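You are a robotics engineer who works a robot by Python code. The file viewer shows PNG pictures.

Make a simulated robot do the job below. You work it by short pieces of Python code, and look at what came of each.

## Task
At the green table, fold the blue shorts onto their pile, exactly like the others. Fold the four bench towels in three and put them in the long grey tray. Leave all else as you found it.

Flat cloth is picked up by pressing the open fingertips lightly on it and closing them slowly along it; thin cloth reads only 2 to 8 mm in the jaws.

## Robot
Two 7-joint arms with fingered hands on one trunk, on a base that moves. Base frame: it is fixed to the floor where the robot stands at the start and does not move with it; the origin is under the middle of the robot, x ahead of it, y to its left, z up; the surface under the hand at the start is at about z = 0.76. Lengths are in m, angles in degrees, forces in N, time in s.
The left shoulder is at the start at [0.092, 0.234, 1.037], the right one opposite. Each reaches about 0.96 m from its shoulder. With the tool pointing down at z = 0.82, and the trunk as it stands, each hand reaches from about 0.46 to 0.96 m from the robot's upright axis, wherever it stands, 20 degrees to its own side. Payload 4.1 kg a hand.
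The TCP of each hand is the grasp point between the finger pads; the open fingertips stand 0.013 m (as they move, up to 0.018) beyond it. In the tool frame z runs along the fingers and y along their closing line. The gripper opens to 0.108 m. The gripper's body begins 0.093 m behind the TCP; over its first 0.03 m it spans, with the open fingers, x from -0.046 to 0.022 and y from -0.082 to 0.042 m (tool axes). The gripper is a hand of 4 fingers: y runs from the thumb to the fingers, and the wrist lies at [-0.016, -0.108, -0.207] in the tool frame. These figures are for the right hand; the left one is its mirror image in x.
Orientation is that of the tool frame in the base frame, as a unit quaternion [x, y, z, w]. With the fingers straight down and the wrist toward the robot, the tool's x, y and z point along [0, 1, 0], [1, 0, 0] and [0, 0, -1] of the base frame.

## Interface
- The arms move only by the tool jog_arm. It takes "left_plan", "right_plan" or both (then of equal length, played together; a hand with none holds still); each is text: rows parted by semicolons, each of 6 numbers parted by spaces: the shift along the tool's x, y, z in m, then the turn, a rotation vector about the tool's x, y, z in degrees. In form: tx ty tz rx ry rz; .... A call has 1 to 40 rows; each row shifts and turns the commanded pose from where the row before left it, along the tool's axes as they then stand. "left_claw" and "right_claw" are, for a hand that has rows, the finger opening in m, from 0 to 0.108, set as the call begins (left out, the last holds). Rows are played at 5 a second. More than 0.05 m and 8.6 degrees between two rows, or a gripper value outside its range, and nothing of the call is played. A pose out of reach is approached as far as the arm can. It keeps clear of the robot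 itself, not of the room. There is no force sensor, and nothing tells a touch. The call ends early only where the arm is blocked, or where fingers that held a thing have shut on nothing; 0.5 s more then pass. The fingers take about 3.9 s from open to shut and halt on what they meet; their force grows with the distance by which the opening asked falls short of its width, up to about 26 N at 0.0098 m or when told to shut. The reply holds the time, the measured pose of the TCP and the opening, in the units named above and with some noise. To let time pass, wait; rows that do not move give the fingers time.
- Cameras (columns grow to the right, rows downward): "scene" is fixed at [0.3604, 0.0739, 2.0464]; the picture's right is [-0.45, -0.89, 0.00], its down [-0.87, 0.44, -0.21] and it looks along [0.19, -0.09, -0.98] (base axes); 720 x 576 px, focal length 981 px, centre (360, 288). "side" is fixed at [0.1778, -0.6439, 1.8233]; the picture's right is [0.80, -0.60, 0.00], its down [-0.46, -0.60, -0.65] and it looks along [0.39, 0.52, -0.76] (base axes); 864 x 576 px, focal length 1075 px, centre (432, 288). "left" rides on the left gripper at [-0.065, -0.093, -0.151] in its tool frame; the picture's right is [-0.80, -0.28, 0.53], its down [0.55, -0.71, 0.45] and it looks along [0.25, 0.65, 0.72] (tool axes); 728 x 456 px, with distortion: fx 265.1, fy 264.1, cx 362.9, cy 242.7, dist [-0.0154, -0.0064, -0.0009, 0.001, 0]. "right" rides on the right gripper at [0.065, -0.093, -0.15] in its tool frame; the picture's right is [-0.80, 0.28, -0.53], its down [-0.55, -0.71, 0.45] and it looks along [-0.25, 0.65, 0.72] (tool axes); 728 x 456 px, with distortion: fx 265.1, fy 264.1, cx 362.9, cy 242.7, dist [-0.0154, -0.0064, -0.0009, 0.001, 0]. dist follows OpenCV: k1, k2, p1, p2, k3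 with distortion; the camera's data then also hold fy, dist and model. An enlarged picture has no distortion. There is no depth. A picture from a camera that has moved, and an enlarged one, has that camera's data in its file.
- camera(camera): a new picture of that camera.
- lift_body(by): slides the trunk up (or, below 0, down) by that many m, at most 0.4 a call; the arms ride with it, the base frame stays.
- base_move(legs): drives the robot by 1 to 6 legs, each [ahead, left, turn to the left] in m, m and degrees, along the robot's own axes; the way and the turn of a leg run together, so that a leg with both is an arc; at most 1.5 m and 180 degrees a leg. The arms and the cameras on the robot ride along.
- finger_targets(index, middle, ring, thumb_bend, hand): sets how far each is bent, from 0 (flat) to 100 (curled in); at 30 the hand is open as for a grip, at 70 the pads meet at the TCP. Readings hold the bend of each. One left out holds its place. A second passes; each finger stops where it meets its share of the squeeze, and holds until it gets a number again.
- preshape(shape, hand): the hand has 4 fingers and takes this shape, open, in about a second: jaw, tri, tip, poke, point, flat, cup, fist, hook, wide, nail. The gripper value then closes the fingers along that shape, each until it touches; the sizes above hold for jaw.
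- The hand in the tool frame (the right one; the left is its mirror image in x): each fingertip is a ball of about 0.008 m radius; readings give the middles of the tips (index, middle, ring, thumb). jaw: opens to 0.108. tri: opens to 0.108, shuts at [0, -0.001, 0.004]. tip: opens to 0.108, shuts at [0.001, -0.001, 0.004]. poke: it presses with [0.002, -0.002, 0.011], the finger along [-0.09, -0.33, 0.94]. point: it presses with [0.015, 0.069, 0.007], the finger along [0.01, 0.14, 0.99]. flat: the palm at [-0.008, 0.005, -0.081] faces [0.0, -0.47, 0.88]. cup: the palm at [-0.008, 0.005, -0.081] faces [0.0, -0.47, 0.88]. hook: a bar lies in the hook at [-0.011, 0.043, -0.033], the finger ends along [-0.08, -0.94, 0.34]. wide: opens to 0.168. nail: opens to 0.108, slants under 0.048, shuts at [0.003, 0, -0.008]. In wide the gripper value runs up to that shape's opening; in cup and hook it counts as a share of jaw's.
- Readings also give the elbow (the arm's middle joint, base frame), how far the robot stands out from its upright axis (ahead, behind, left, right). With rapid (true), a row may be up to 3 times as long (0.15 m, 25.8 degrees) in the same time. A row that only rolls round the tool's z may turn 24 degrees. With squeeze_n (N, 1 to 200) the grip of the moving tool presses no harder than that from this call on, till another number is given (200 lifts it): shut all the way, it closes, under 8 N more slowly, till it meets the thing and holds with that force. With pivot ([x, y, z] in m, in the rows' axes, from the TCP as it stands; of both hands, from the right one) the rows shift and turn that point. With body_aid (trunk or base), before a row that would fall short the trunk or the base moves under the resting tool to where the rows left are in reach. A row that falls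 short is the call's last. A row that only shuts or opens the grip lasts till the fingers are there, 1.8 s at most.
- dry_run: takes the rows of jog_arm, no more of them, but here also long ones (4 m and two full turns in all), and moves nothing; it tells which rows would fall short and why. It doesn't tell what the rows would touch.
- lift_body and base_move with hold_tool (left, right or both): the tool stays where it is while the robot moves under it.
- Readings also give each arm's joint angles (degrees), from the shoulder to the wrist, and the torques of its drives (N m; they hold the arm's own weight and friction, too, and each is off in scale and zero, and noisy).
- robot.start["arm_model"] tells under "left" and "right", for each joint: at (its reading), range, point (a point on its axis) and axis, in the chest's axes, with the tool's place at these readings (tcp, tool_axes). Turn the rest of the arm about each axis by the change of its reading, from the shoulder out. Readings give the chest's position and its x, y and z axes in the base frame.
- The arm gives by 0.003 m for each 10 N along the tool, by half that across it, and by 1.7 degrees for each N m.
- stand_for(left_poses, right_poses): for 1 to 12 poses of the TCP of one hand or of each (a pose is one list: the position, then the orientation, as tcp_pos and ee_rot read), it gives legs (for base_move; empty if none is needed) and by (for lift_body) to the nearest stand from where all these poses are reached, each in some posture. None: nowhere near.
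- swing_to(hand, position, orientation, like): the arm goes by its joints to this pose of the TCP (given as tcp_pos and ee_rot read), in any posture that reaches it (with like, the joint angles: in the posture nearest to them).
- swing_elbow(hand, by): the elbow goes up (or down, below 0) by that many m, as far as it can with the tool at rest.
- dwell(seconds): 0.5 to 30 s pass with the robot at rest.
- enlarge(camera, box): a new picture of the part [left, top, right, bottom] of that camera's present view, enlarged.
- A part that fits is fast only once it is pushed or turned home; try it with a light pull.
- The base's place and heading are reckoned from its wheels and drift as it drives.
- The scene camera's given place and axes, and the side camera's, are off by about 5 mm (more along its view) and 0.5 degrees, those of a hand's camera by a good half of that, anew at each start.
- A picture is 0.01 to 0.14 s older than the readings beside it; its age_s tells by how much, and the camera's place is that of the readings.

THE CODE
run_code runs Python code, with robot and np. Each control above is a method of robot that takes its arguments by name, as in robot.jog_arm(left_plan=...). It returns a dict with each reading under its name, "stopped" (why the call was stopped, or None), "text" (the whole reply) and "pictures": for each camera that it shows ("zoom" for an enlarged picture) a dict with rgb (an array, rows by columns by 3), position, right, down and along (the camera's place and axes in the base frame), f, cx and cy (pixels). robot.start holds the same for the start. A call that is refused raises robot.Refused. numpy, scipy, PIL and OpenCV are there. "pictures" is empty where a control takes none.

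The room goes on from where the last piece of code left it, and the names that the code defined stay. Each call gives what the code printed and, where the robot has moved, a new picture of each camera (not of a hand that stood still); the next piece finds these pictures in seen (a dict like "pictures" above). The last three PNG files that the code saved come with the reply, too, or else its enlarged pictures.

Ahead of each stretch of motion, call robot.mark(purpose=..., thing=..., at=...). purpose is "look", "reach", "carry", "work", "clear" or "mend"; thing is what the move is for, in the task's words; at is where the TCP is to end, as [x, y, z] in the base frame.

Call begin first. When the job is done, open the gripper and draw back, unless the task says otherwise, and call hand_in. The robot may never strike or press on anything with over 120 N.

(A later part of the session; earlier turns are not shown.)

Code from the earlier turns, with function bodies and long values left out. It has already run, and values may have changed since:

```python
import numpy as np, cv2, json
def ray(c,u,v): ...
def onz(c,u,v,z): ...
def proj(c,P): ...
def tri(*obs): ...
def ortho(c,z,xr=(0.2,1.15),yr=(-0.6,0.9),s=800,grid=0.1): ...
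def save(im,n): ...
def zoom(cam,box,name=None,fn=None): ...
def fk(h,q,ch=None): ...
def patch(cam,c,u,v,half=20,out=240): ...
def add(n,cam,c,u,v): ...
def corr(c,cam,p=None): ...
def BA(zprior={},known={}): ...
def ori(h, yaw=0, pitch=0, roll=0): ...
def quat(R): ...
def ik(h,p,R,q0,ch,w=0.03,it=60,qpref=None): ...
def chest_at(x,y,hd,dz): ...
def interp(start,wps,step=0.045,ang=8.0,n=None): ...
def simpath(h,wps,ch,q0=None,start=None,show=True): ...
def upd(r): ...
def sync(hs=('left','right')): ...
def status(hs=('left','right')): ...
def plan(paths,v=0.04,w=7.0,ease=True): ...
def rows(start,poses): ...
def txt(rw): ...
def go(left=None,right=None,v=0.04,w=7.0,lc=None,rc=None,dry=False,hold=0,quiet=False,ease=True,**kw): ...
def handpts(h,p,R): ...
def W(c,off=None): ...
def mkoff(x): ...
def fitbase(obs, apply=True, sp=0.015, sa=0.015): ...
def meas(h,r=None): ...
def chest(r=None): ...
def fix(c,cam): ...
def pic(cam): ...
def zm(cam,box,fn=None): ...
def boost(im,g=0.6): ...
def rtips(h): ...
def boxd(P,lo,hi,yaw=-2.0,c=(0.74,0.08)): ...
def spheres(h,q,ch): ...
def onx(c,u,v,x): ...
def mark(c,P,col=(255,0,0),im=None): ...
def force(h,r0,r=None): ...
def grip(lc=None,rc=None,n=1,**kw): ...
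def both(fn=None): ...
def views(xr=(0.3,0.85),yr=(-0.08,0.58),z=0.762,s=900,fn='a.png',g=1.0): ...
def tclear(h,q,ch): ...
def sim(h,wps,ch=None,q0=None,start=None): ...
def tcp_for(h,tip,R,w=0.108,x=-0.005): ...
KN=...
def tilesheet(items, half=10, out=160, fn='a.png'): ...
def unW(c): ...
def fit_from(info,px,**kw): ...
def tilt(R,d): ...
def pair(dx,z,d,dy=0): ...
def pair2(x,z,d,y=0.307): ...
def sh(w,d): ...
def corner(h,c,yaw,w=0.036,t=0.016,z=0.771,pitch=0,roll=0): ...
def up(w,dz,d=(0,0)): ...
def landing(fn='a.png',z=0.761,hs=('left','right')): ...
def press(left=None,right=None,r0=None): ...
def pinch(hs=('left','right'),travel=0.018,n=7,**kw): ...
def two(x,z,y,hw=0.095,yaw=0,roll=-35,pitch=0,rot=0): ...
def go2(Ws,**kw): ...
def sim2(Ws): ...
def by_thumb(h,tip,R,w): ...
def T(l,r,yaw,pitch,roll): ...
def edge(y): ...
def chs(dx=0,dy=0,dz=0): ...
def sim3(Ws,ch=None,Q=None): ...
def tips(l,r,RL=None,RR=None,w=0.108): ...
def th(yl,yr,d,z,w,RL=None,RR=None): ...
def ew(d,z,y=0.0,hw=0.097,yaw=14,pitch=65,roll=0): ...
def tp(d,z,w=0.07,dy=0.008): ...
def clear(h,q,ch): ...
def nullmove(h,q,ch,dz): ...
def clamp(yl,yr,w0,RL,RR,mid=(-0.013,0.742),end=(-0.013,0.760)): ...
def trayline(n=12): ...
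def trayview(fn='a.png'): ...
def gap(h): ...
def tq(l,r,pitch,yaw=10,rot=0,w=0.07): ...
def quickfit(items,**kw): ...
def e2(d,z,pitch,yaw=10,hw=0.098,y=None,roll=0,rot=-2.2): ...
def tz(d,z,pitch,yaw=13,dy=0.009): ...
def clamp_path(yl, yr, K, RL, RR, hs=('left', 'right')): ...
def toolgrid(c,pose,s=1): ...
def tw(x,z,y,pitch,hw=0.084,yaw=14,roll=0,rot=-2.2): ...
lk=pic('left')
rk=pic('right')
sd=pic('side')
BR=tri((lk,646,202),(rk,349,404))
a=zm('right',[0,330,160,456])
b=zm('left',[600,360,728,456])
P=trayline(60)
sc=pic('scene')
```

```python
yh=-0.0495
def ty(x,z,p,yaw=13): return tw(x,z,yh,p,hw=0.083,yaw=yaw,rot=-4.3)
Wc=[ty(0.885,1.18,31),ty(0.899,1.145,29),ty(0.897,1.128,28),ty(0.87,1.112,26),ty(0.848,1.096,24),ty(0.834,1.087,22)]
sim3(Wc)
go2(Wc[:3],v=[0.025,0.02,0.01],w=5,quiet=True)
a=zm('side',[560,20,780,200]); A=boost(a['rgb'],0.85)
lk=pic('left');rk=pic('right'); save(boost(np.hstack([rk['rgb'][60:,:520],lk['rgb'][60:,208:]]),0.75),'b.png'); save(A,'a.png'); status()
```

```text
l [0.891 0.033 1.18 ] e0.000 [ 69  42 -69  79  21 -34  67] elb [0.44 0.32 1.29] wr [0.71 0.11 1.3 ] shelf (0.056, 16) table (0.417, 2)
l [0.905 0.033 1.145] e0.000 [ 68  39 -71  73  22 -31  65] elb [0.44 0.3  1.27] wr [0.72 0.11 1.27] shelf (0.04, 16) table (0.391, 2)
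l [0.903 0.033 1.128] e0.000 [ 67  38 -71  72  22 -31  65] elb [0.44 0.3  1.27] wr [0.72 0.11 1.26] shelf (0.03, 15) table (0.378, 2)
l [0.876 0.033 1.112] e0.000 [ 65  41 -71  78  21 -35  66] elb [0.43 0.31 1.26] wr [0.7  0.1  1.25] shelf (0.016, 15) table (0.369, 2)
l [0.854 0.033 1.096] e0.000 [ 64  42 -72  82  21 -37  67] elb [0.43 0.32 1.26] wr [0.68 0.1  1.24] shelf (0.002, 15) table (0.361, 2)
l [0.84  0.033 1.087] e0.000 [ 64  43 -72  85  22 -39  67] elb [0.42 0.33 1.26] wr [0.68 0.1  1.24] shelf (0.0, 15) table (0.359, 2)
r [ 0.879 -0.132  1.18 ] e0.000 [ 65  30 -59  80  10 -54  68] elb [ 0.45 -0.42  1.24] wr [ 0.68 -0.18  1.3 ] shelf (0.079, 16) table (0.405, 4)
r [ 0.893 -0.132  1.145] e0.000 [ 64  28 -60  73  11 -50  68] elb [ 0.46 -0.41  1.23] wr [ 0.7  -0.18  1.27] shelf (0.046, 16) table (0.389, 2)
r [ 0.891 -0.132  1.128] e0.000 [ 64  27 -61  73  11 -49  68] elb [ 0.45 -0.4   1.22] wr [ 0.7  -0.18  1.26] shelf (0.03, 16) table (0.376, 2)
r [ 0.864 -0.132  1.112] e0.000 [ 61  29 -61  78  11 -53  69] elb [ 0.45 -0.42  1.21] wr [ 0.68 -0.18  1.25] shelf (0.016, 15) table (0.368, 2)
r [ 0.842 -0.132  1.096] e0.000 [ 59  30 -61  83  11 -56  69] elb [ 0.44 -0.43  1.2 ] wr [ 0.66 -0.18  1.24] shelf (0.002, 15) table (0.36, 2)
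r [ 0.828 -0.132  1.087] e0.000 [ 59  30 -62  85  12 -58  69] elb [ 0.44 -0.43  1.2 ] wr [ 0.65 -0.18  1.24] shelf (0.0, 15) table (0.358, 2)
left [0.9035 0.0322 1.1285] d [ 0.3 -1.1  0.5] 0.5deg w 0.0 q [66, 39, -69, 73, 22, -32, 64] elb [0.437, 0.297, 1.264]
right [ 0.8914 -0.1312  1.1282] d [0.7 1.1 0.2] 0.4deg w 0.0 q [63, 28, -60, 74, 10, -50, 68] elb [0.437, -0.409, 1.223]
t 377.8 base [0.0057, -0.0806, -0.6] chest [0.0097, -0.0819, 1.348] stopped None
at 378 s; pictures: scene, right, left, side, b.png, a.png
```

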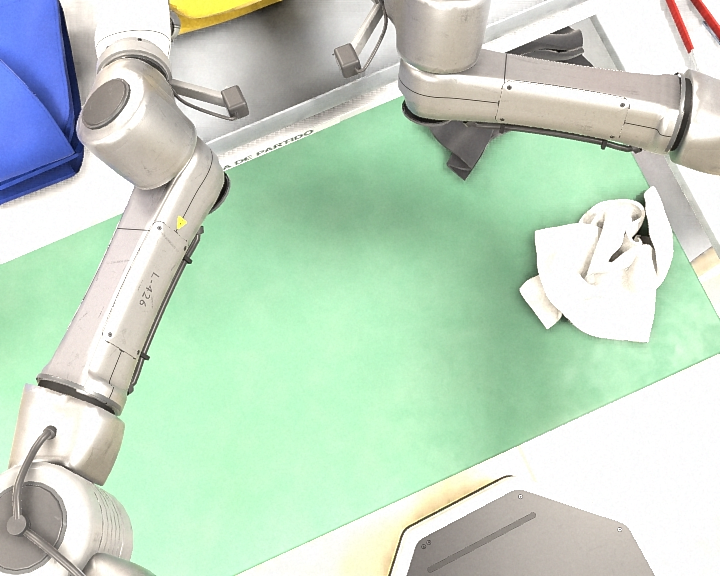

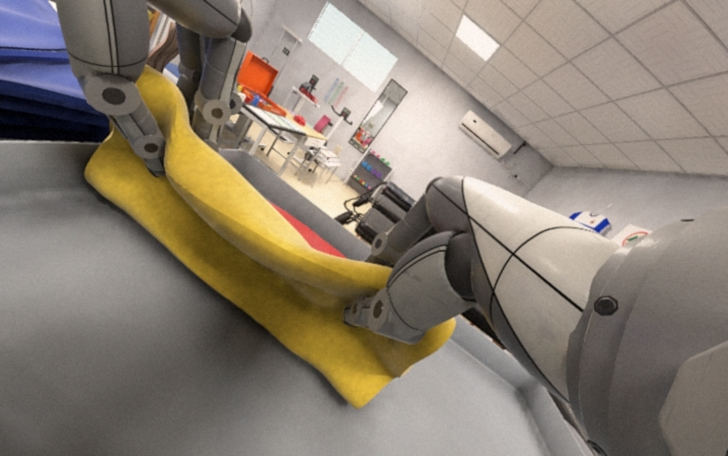

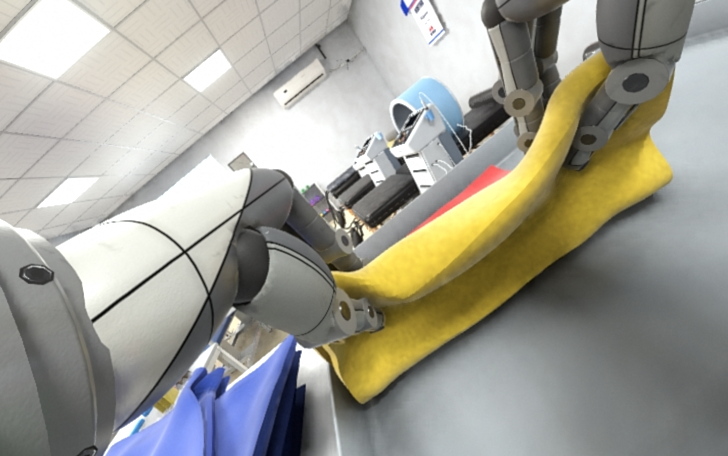

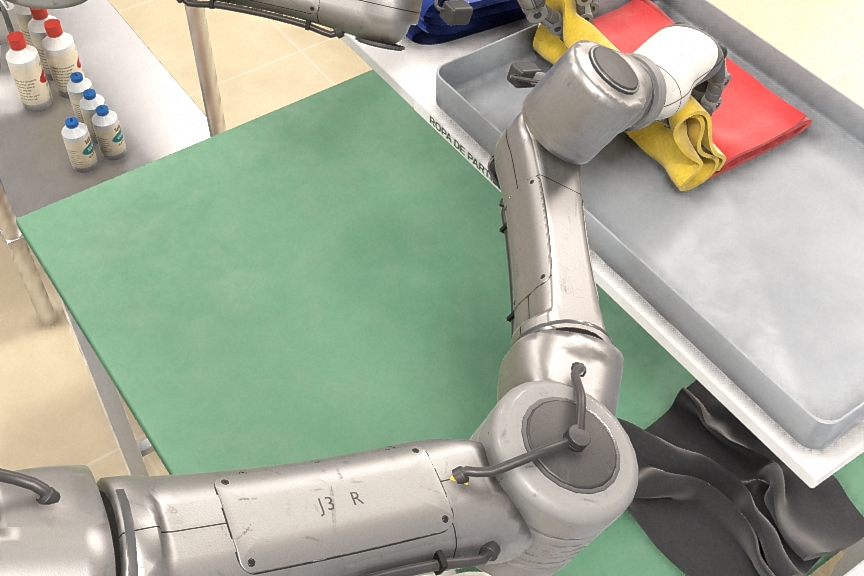

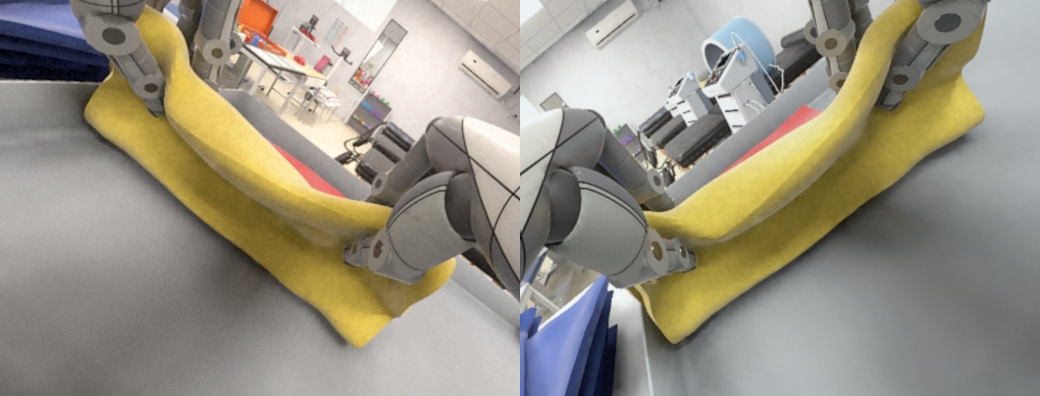

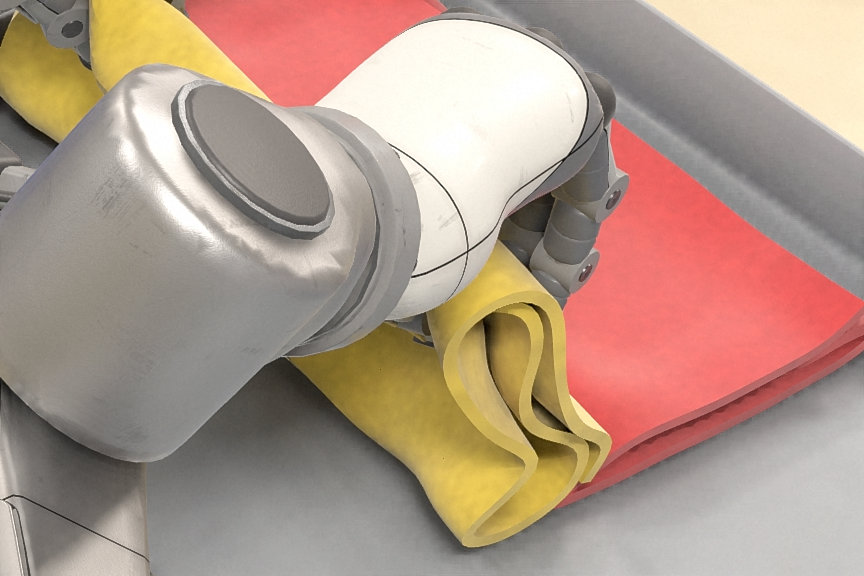

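```python
robot.mark(purpose='mend',thing='yellow towel, straighten the far fold',at=[0.91,0.033,1.147])
go2([ty(0.908,1.147,31)],v=0.01,quiet=True)
a=zm('side',[560,20,780,200]); A=boost(a['rgb'],0.85)
robot.mark(purpose='carry',thing='yellow towel, into the grey tray',at=[0.84,0.033,1.087])
go2([ty(0.893,1.138,31),ty(0.872,1.126,29)],v=0.01,w=4)
a=zm('side',[560,20,780,200]); save(np.hstack([A,boost(a['rgb'],0.85)]),'a.png')
```

```text
left [0.8785 0.0323 1.1259] d [ 0.3 -1.  -0.1] 0.5deg w 0.0 q [63, 41, -67, 80, 16, -35, 68] elb [0.424, 0.316, 1.252]
right [ 0.8662 -0.1315  1.1255] d [ 0.5  0.7 -0.5] 0.4deg w 0.0 q [60, 29, -59, 80, 6, -53, 69] elb [0.426, -0.423, 1.207]
t 380.9 base [0.0057, -0.0806, -0.6] chest [0.0095, -0.0819, 1.3493] stopped None
at 381 s; pictures: scene, right, left, side, a.png
```

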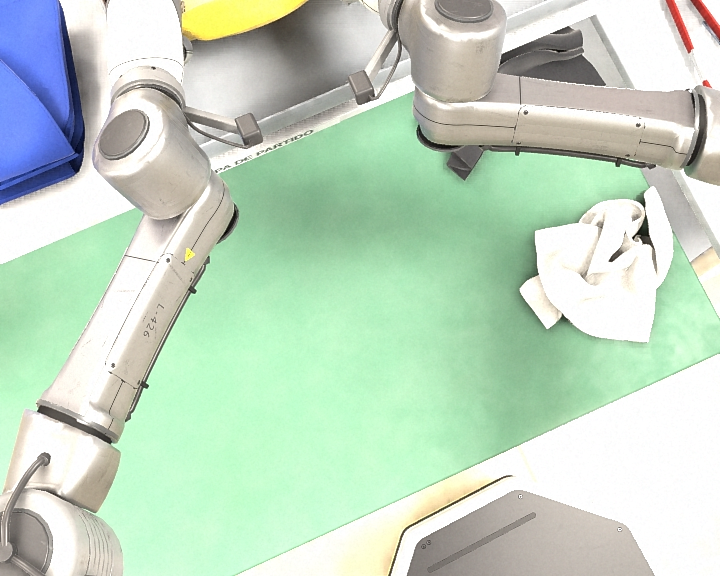

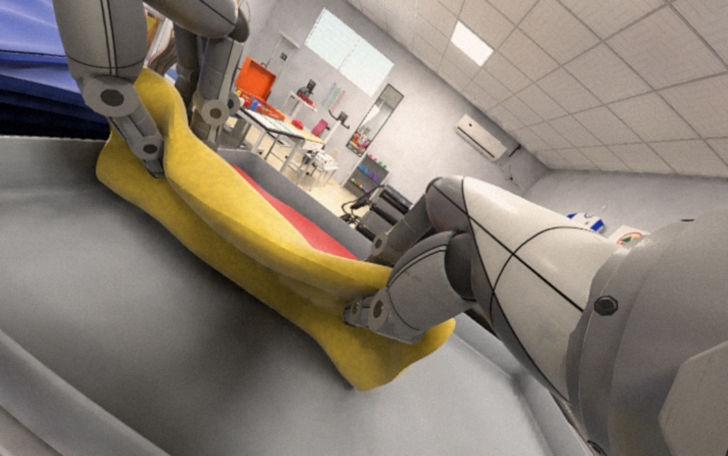

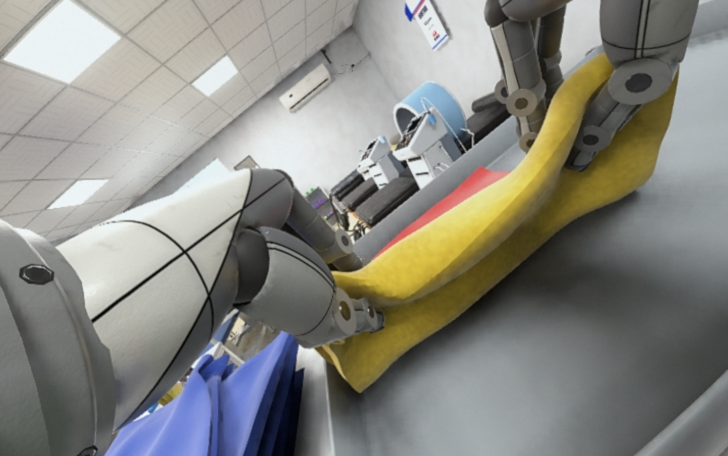

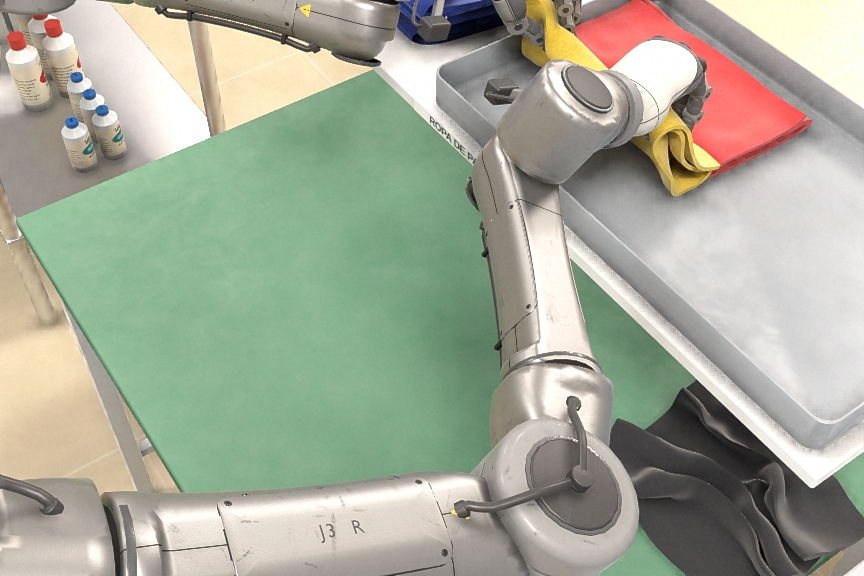

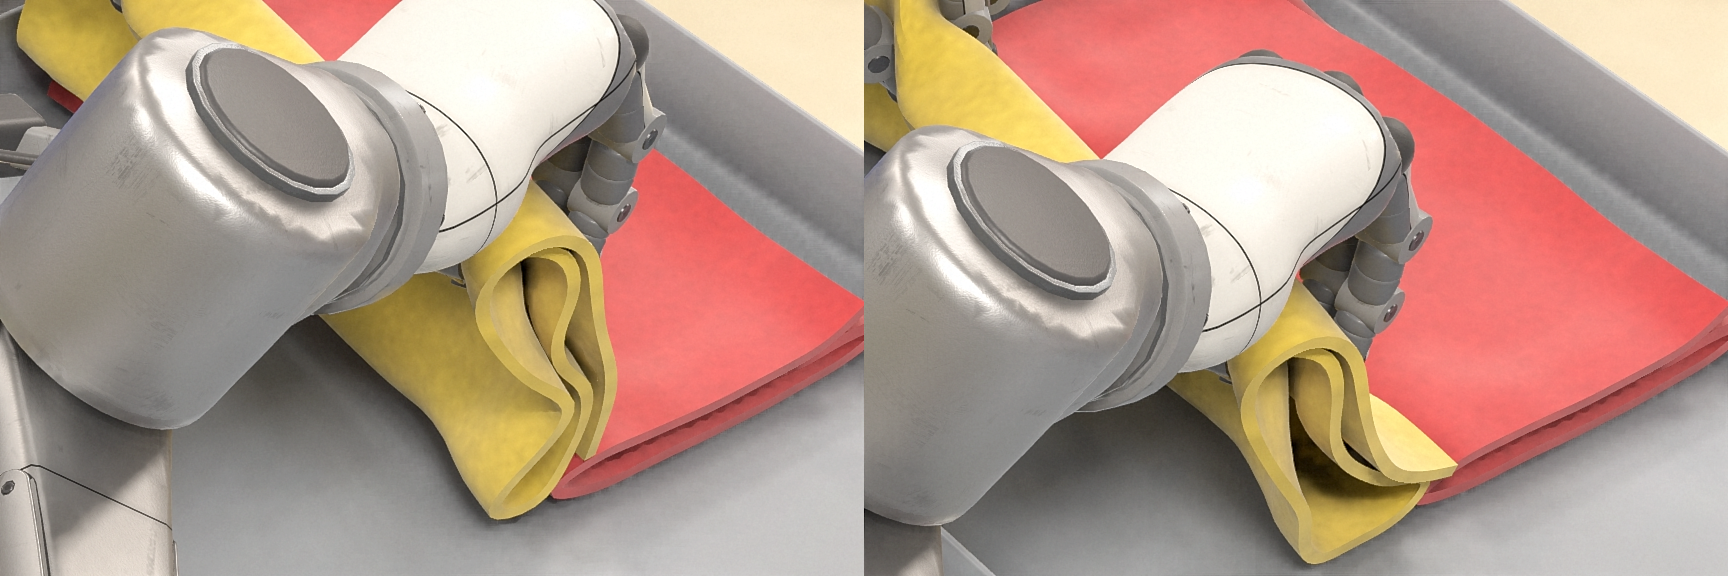

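```python
go2([ty(0.852,1.113,27),ty(0.837,1.097,25),ty(0.832,1.088,24)],v=0.01,w=4)
a=zm('side',[540,40,760,220]); save(boost(a['rgb'],0.85),'a.png')
```

```text
left [0.8383 0.032  1.0878] d [ 0.1 -1.3 -0.2] 0.1deg w 0.0 q [61, 43, -69, 87, 18, -40, 68] elb [0.413, 0.331, 1.243]
right [ 0.8262 -0.1314  1.0873] d [ 0.4  0.9 -0.7] 0.3deg w 0.0 q [57, 30, -61, 86, 9, -58, 70] elb [0.415, -0.437, 1.193]
t 382.8 base [0.0057, -0.0806, -0.6] chest [0.0092, -0.0819, 1.3485] stopped None
at 383 s; pictures: scene, right, left, side, a.png
```

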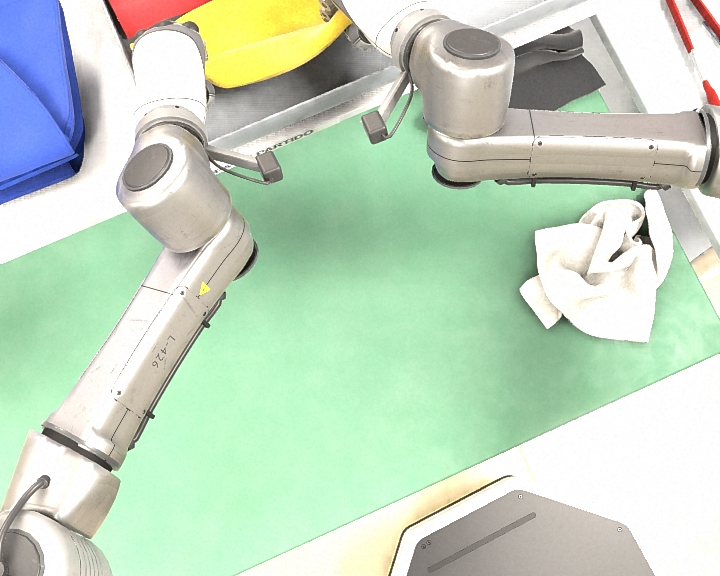

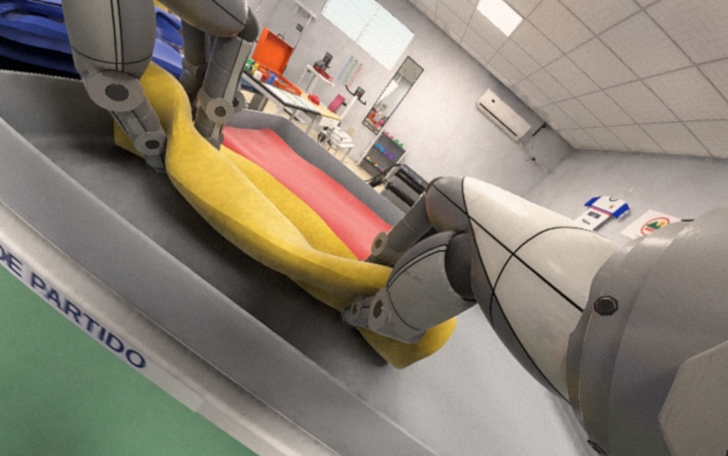

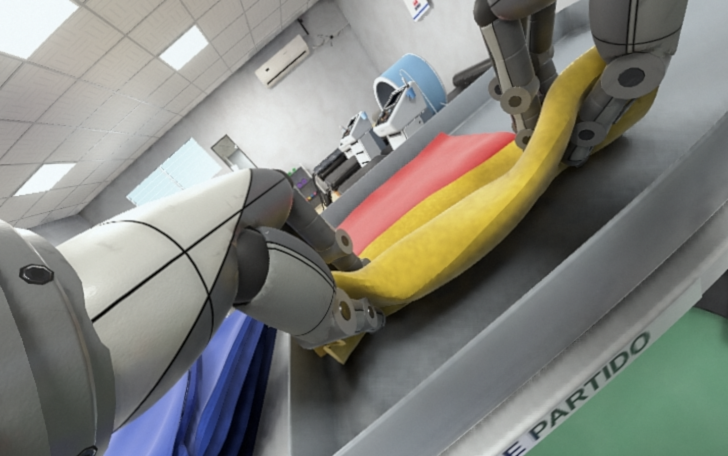

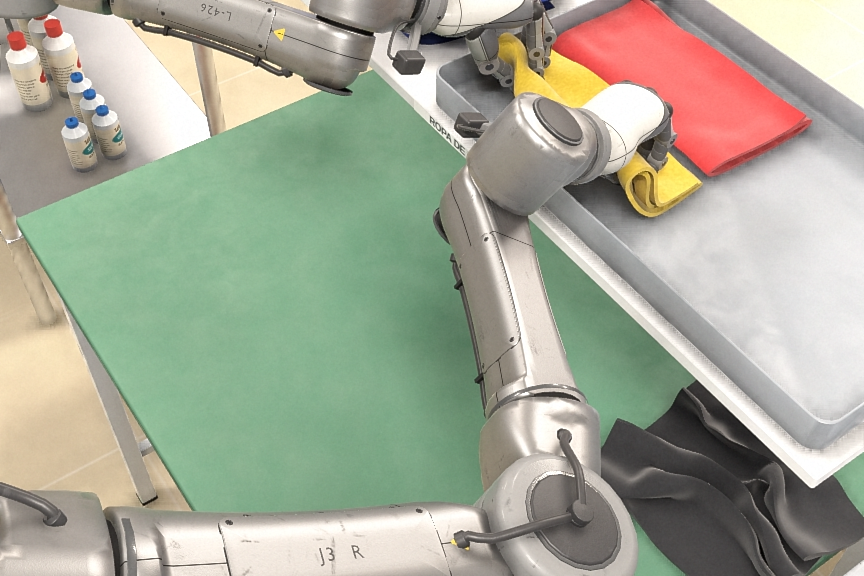

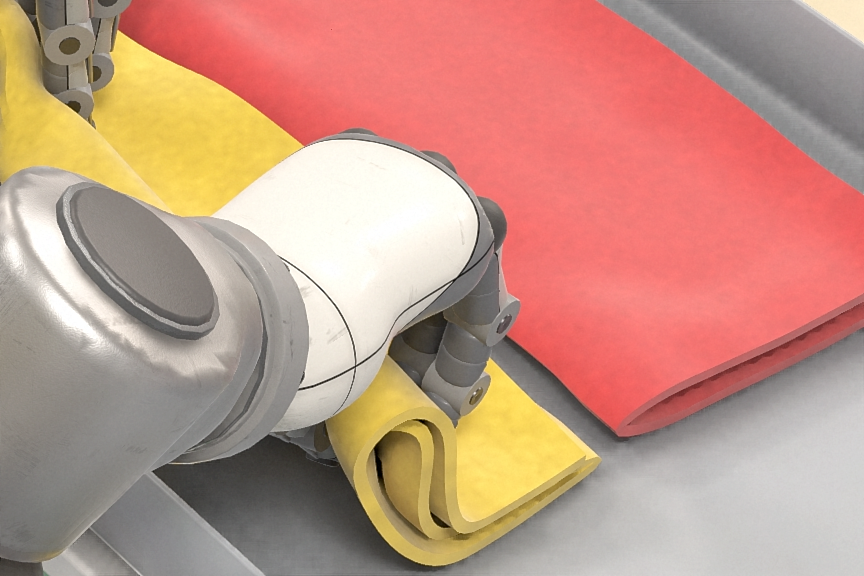

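```python
robot.mark(purpose='clear',thing='yellow towel',at=[0.77,0.033,1.16])
go2([ty(0.823,1.093,24)],lc=0.03,rc=0.03,v=0.002,quiet=True)
a=zm('side',[540,40,760,220]); A=boost(a['rgb'],0.85)
go2([ty(0.803,1.104,24),ty(0.787,1.125,24),ty(0.772,1.16,23)],v=[0.008,0.01,0.018],w=4)
a=zm('side',[480,20,760,250]); save(np.hstack([A,boost(a['rgb'],0.85)]),'a.png')
```

```text
left [0.7776 0.0335 1.1607] d [-0.6  0.2  0.7] 0.3deg w 0.0298 q [65, 52, -69, 105, 23, -51, 70] elb [0.4, 0.373, 1.292]
right [ 0.7653 -0.1327  1.1599] d [-0.4 -0.4 -0.1] 0.3deg w 0.0317 q [59, 36, -58, 104, 14, -73, 69] elb [0.415, -0.466, 1.218]
t 388.6 base [0.0057, -0.0806, -0.6] chest [0.0089, -0.0818, 1.3491] stopped None
at 389 s; pictures: scene, right, left, side, a.png
```

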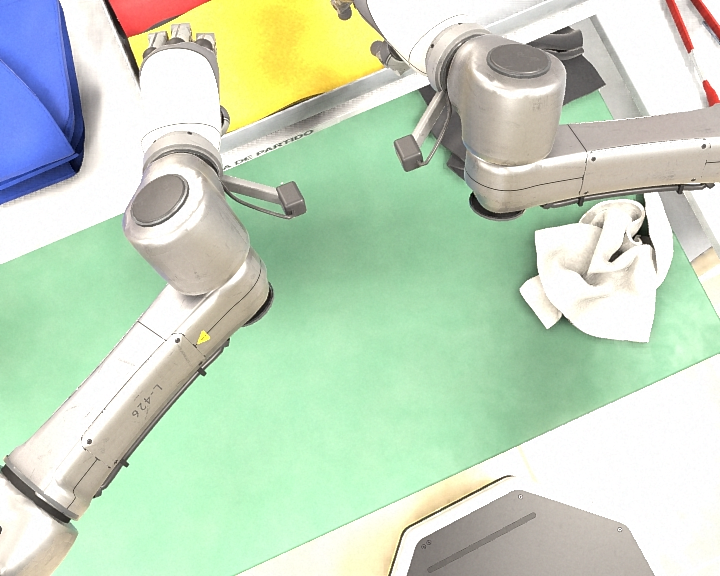

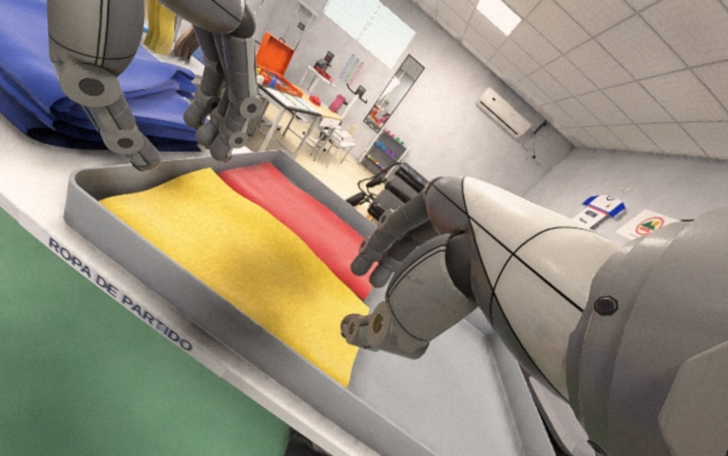

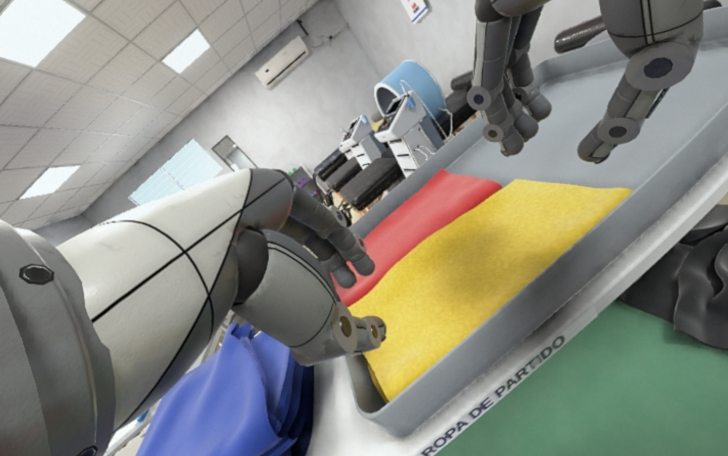

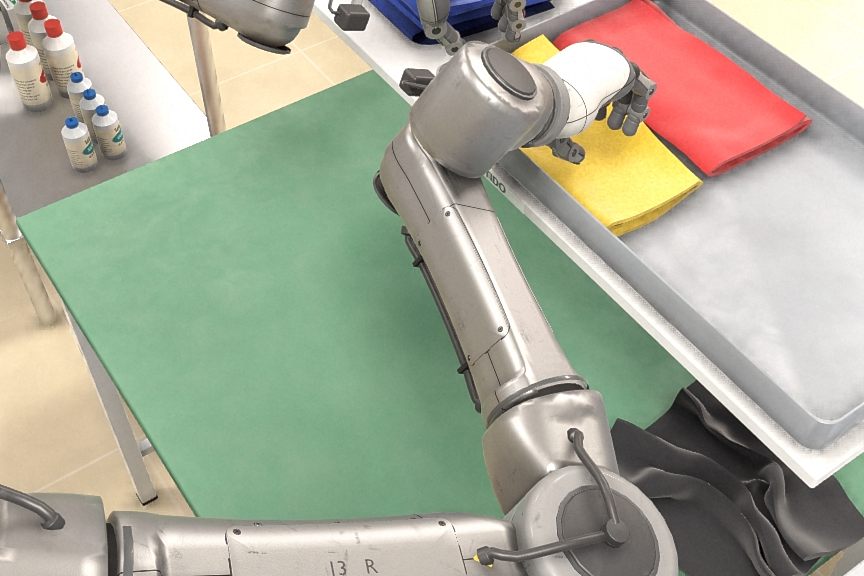

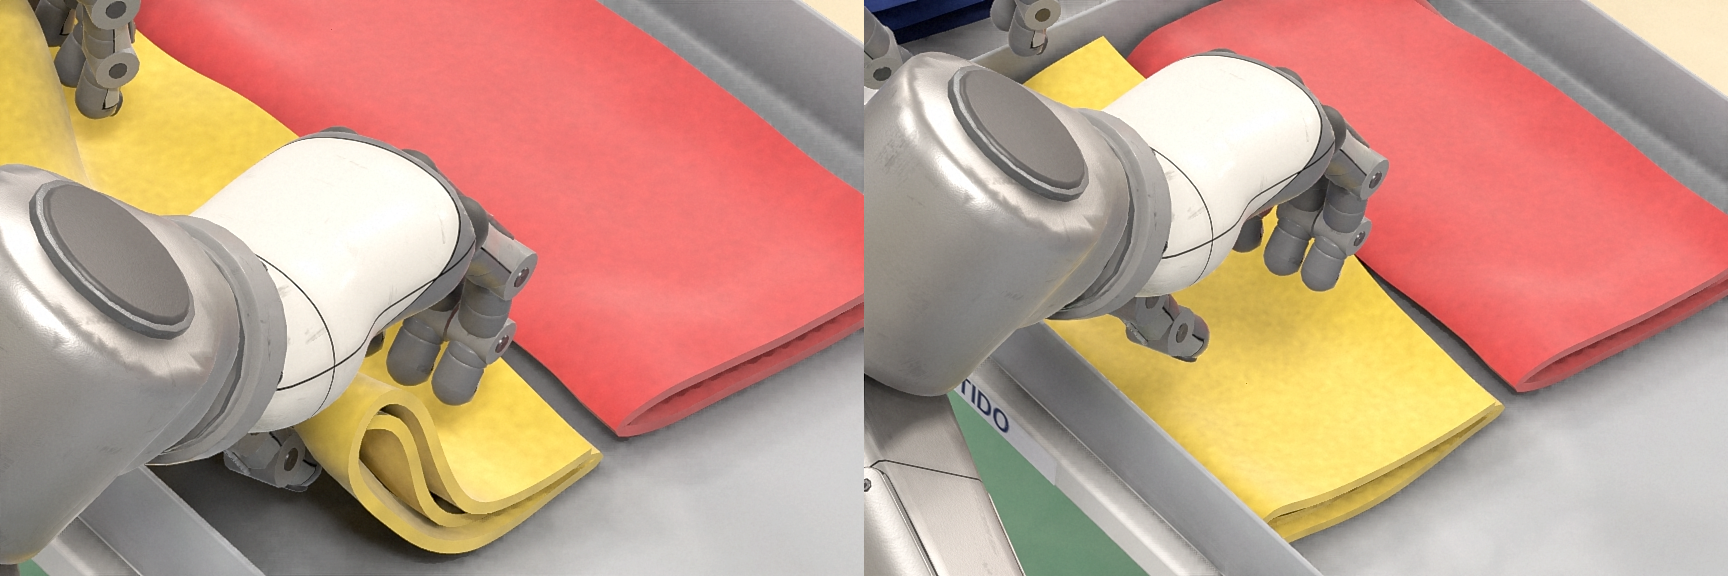

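```python
a=zm('scene',[505,170,695,355]); save(boost(a['rgb'],2.2),'a.png')
sc=pic('scene'); save(boost(ortho(a,0.765,(0.33,0.62),(-0.52,-0.2),2800,0.05),2.2),'b.png')
```

```text
at 389 s; pictures: a.png, b.png
```

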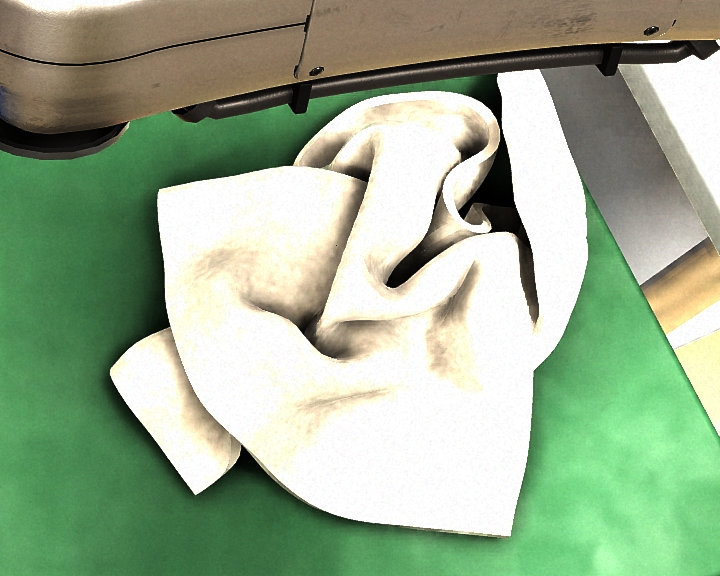

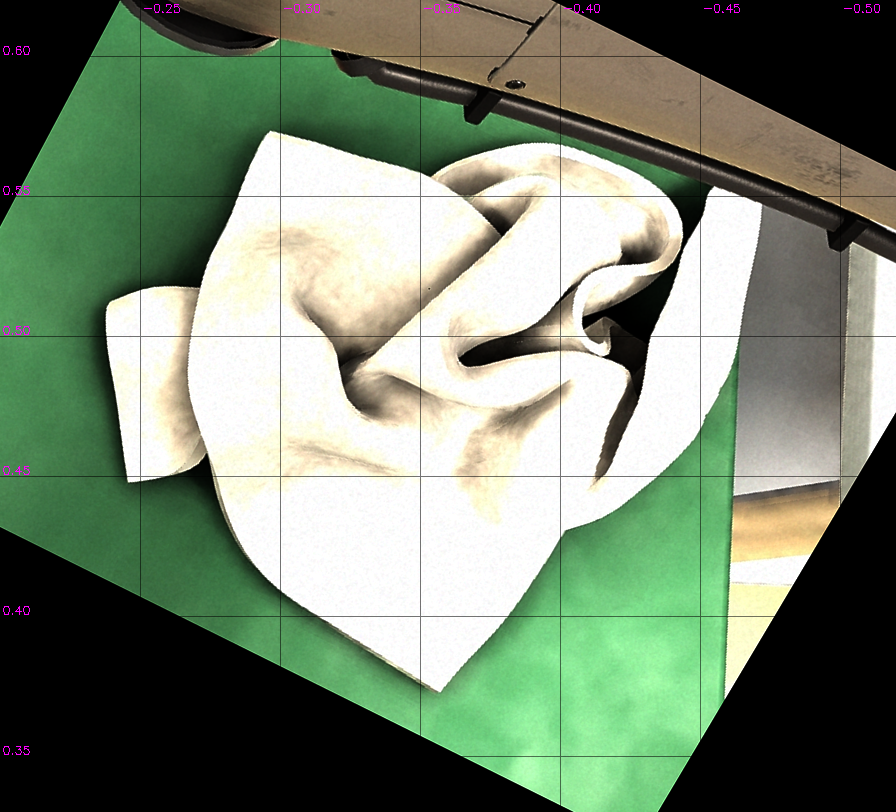

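```python
robot.mark(purpose='reach',thing='white towel, two corners',at=[0.50,-0.28,0.78])
r=upd(robot.base_move(legs=[[-0.262,-0.12,0]])); sync()
r=upd(robot.lift_body(by=-0.18)); sync(); status()
lk=pic('left');rk=pic('right');sd=pic('side');sc=pic('scene')
```

```text
left [ 0.5178 -0.0806  0.9814] d [0. 0. 0.] 0.0deg w 0.0298 q [65, 52, -69, 105, 23, -51, 70] elb [0.136, 0.26, 1.113]
right [ 0.5076 -0.2464  0.981 ] d [0. 0. 0.] 0.0deg w 0.0317 q [59, 36, -58, 104, 14, -73, 69] elb [0.159, -0.578, 1.039]
t 393.9 base [-0.2532, -0.1977, -0.0] chest [-0.2523, -0.1985, 1.1705] stopped None
at 394 s; pictures: scene, right, left, side
```

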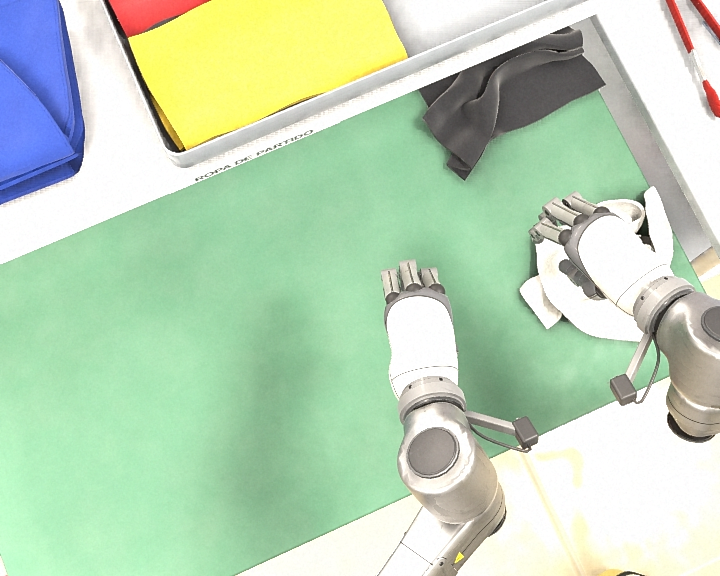

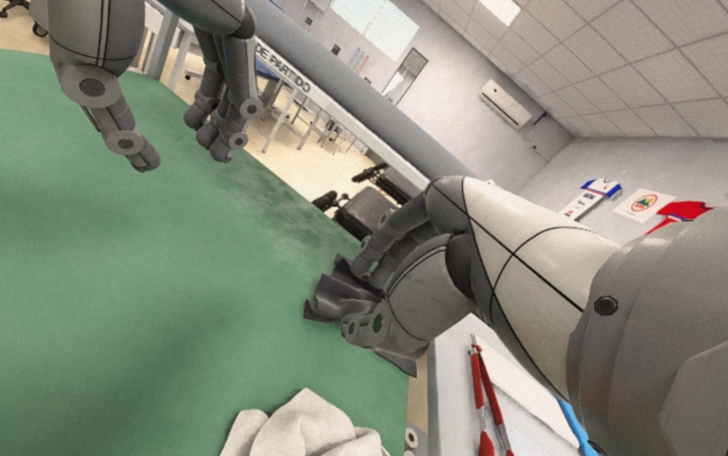

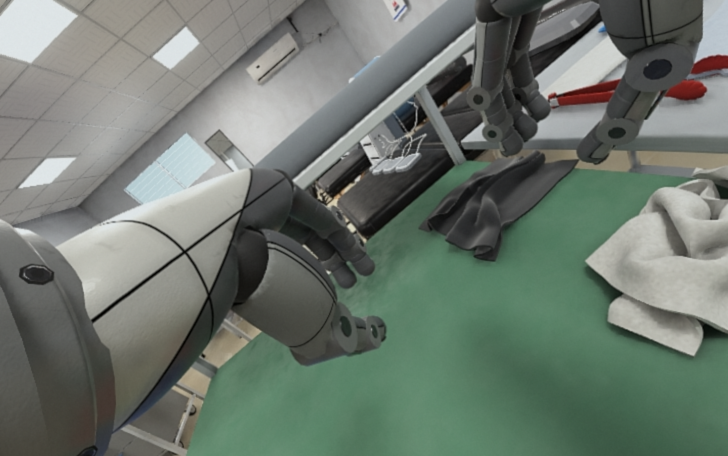

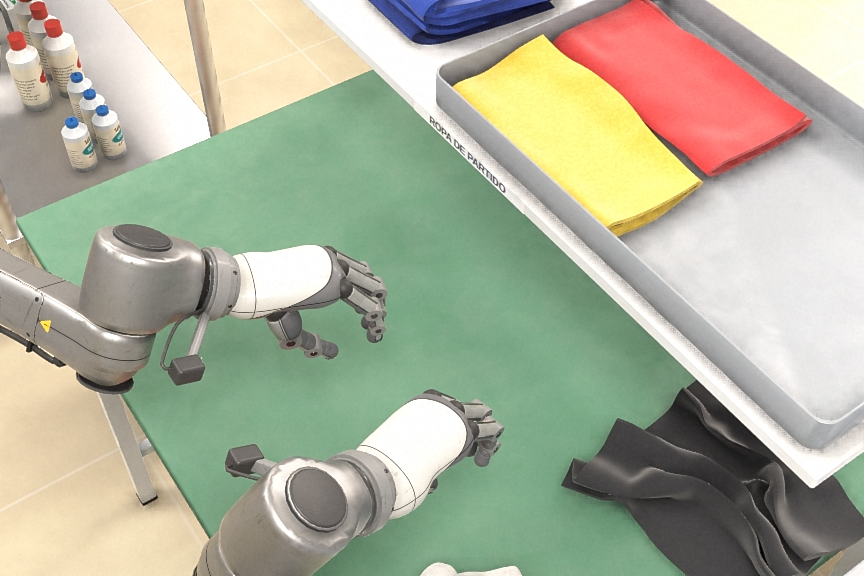

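```python
KN['wl']=onz(sc,547.3,329,0.761); KN['gn']=tri((sc,465,180),(sd,562,485))[0]; KN['gr']=onz(sc,606,84,0.755); print(KN['wl'],KN['gn'],tri((sc,465,180),(sd,562,485)))
info=tilesheet([('wl','left',lk,KN['wl']),('gn','left',lk,KN['gn']),('gn','right',rk,KN['gn']),('gr','left',lk,KN['gr']),('gr','right',rk,KN['gr'])],half=15,out=200,fn='b.png')
a=zm('left',[570,160,728,370]); b=zm('right',[200,370,410,456]); c=zm('side',[400,540,540,576])
save(np.hstack([a['rgb'],cv2.resize(b['rgb'],(728,a['rgb'].shape[0]))]),'a.png')
```

```text
[ 0.44806291 -0.24681179  0.761     ] [ 0.6815 -0.246   0.7582] (array([ 0.6815, -0.246 ,  0.7582]), [0.0, 0.0])
at 394 s; pictures: b.png, a.png
```

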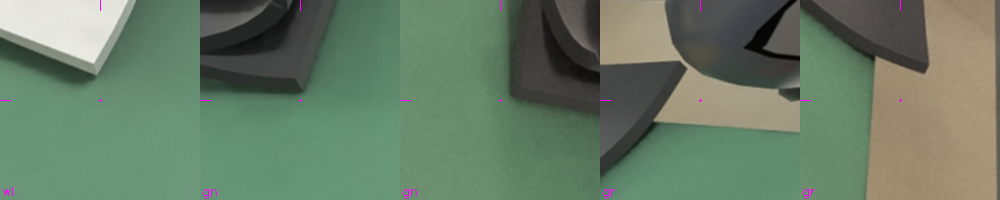

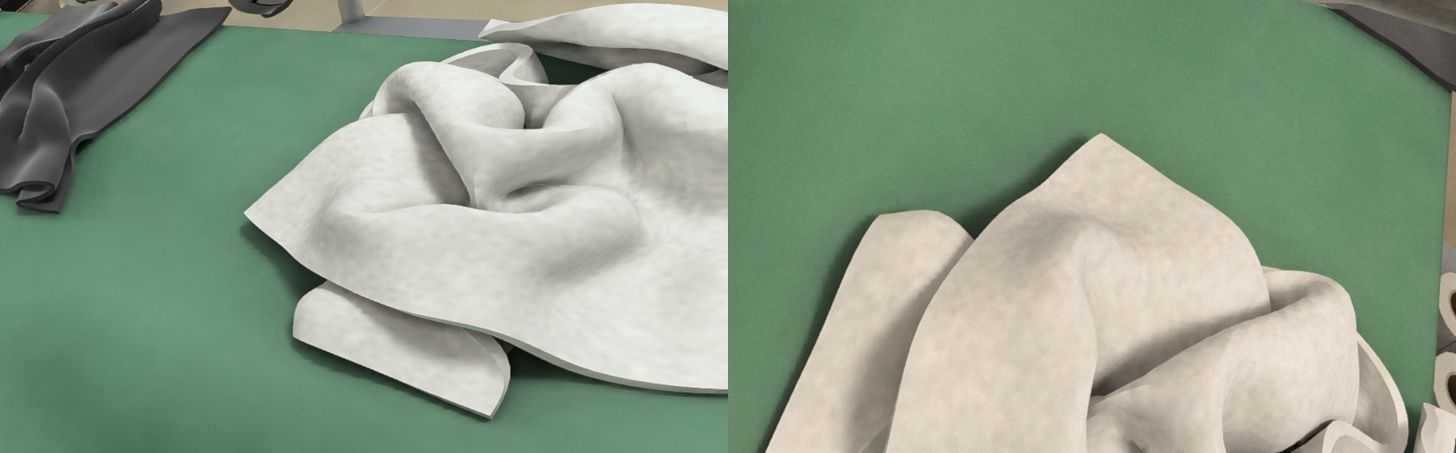

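```python
fit_from(info,[(95,66),(300,80),(515,90),(682,62),(928,66)]); status()
a=zm('left',[570,160,728,370]); b=zm('right',[200,370,410,456]); print(a['rgb'].shape,b['rgb'].shape)
lk=pic('left');rk=pic('right')
print('P',tri((a,245,212),(b,1102-728,134*b['rgb'].shape[0]/453)))
print('hump',tri((a,335,215),(b,1080-728,228*b['rgb'].shape[0]/453)))
print('lower far',tri((a,293,318),(b,880-728,215*b['rgb'].shape[0]/453)))
# heights along the edge: scene xy known, left camera gives the height
o=np.array([0.3604,0.0739,2.0464])
for xy in((0.55,-0.286),(0.52,-0.272),(0.49,-0.267),(0.46,-0.271),(0.43,-0.282),(0.41,-0.298)):
    pts=[o+(np.r_[xy,0.765]-o)*(2.0464-z)/(2.0464-0.765) for z in(0.76,0.77,0.78,0.79,0.80)]
    a['m']=mark(a,np.array(pts),(255,0,0),a.get('m'))
save(a['m'],'a.png')
```

```text
offset mm,deg [-4.2 14.2] -0.59 res mm [-1.2 -5.7 -0.2  0.1  1.9  2.3  0.5  9.6 -5.5  6.7]
left [ 0.5148 -0.0743  0.9814] d [0. 0. 0.] 0.0deg w 0.0298 q [65, 52, -69, 105, 23, -51, 70] elb [0.136, 0.26, 1.113]
right [ 0.5028 -0.24    0.981 ] d [0. 0. 0.] 0.0deg w 0.0317 q [59, 36, -58, 104, 14, -73, 69] elb [0.159, -0.578, 1.039]
t 393.9 base [-0.2532, -0.1977, -0.0] chest [-0.2523, -0.1985, 1.1705] stopped None
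(453, 728, 3) (453, 728, 3)
P (array([ 0.5683, -0.2915,  0.7722]), [0.0005, 0.0005])
hump (array([ 0.5177, -0.2883,  0.8002]), [0.0007, 0.0007])
lower far (array([ 0.5014, -0.234 ,  0.7858]), [0.0025, 0.0025])
at 394 s; pictures: a.png
```

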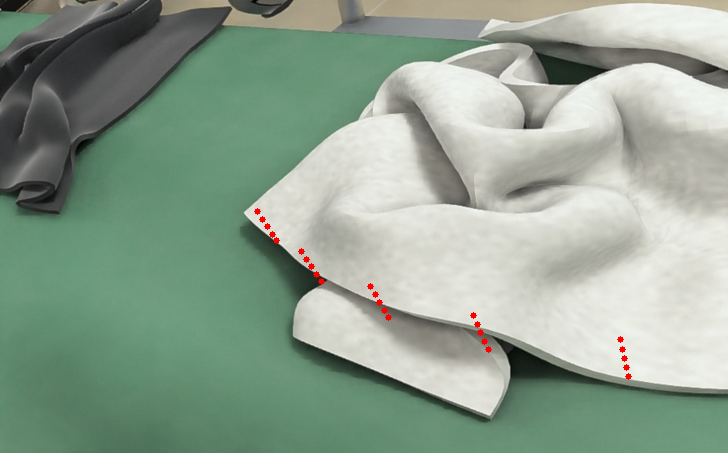

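```python
def poke(h,tip,R): return (np.array(tip,float)-R@np.array([0.002*(1 if h=='right' else -1),-0.002,0.003]),R)
RPk=ori('left',-25,18,0)
Pf=np.array([0.547,-0.302])
PL=[poke('left',(0.53,-0.17,0.93),ori('left',-22,20,0)),poke('left',(0.548,-0.29,0.85),RPk),poke('left',(*Pf,0.815),RPk)]
PR=[((0.44,-0.33,0.96),ori('right',6,16,0)),((0.35,-0.42,0.90),ori('right',0,6,0)),((0.335,-0.43,0.875),ori('right',-2,4,0))]
PL2=[poke('left',(*Pf,0.768),RPk),poke('left',(0.555,-0.245,0.768),RPk),poke('left',(0.53,-0.175,0.768),ori('left',-20,18,0)),poke('left',(0.45,-0.125,0.768),ori('left',-14,18,0))]
sim('left',PL+PL2); sim('right',PR)
go(left=PL,right=PR,dry=True)
```

```text
l [ 0.532 -0.168  0.934] e0.000 [ 67  38 -73  92  24 -49  68] elb [0.18 0.19 1.09] wr [ 0.38 -0.09  1.09] shelf (0.128, 14) table (0.214, 2)
l [ 0.55  -0.289  0.853] e0.000 [ 68  18 -77  69  22 -42  67] elb [0.19 0.06 1.05] wr [ 0.41 -0.2   1.02] shelf (0.126, 14) table (0.141, 2)
l [ 0.549 -0.301  0.818] e0.000 [ 66  14 -78  63  19 -39  68] elb [0.19 0.04 1.03] wr [ 0.4  -0.22  0.98] shelf (0.154, 14) table (0.106, 2)
l [ 0.549 -0.301  0.771] e0.000 [ 63  11 -78  56  15 -34  69] elb [0.17 0.03 1.  ] wr [ 0.4  -0.22  0.93] shelf (0.181, 18) table (0.058, 2)
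l [ 0.557 -0.244  0.771] e0.000 [ 61  18 -78  61  16 -32  68] elb [0.17 0.07 1.  ] wr [ 0.41 -0.16  0.93] shelf (0.198, 18) table (0.058, 2)
l [ 0.532 -0.173  0.771] e0.000 [ 56  28 -75  75  10 -39  72] elb [0.15 0.14 0.99] wr [ 0.38 -0.1   0.93] shelf (0.204, 18) table (0.057, 2)
l [ 0.451 -0.123  0.771] e0.000 [ 47  37 -73  95   1 -53  79] elb [0.11 0.21 0.97] wr [ 0.29 -0.07  0.93] shelf (0.233, 14) table (0.06, 2)
r [ 0.44 -0.33  0.96] e0.000 [ 52  47 -54 118  22 -78  69] elb [ 0.12 -0.65  1.04] wr [ 0.28 -0.36  1.13] shelf (0.147, 12) table (0.255, 2)
r [ 0.35 -0.42  0.9 ] e0.000 [ 39  59 -51 130  26 -82  73] elb [ 0.04 -0.72  1.03] wr [ 0.22 -0.44  1.09] shelf (0.211, 12) table (0.256, 17)
r [ 0.335 -0.43   0.875] e0.000 [ 36  59 -52 130  25 -82  75] elb [ 0.03 -0.73  1.03] wr [ 0.21 -0.44  1.07] shelf (0.304, 14) table (0.23, 17)
9 rows every row is in reach
left fingertips at the last pose, as now bent (base frame): [[0.561, -0.328, 0.82], [0.569, -0.312, 0.819], [0.575, -0.295, 0.824], [0.525, -0.299, 0.807]]
right fingertips at the last pose, as now bent (base frame): [[0.352, -0.429, 0.871], [0.352, -0.448, 0.871], [0.351, -0.465, 0.875], [0.305, -0.437, 0.869]]
at 394 s; pictures: scene, side
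```

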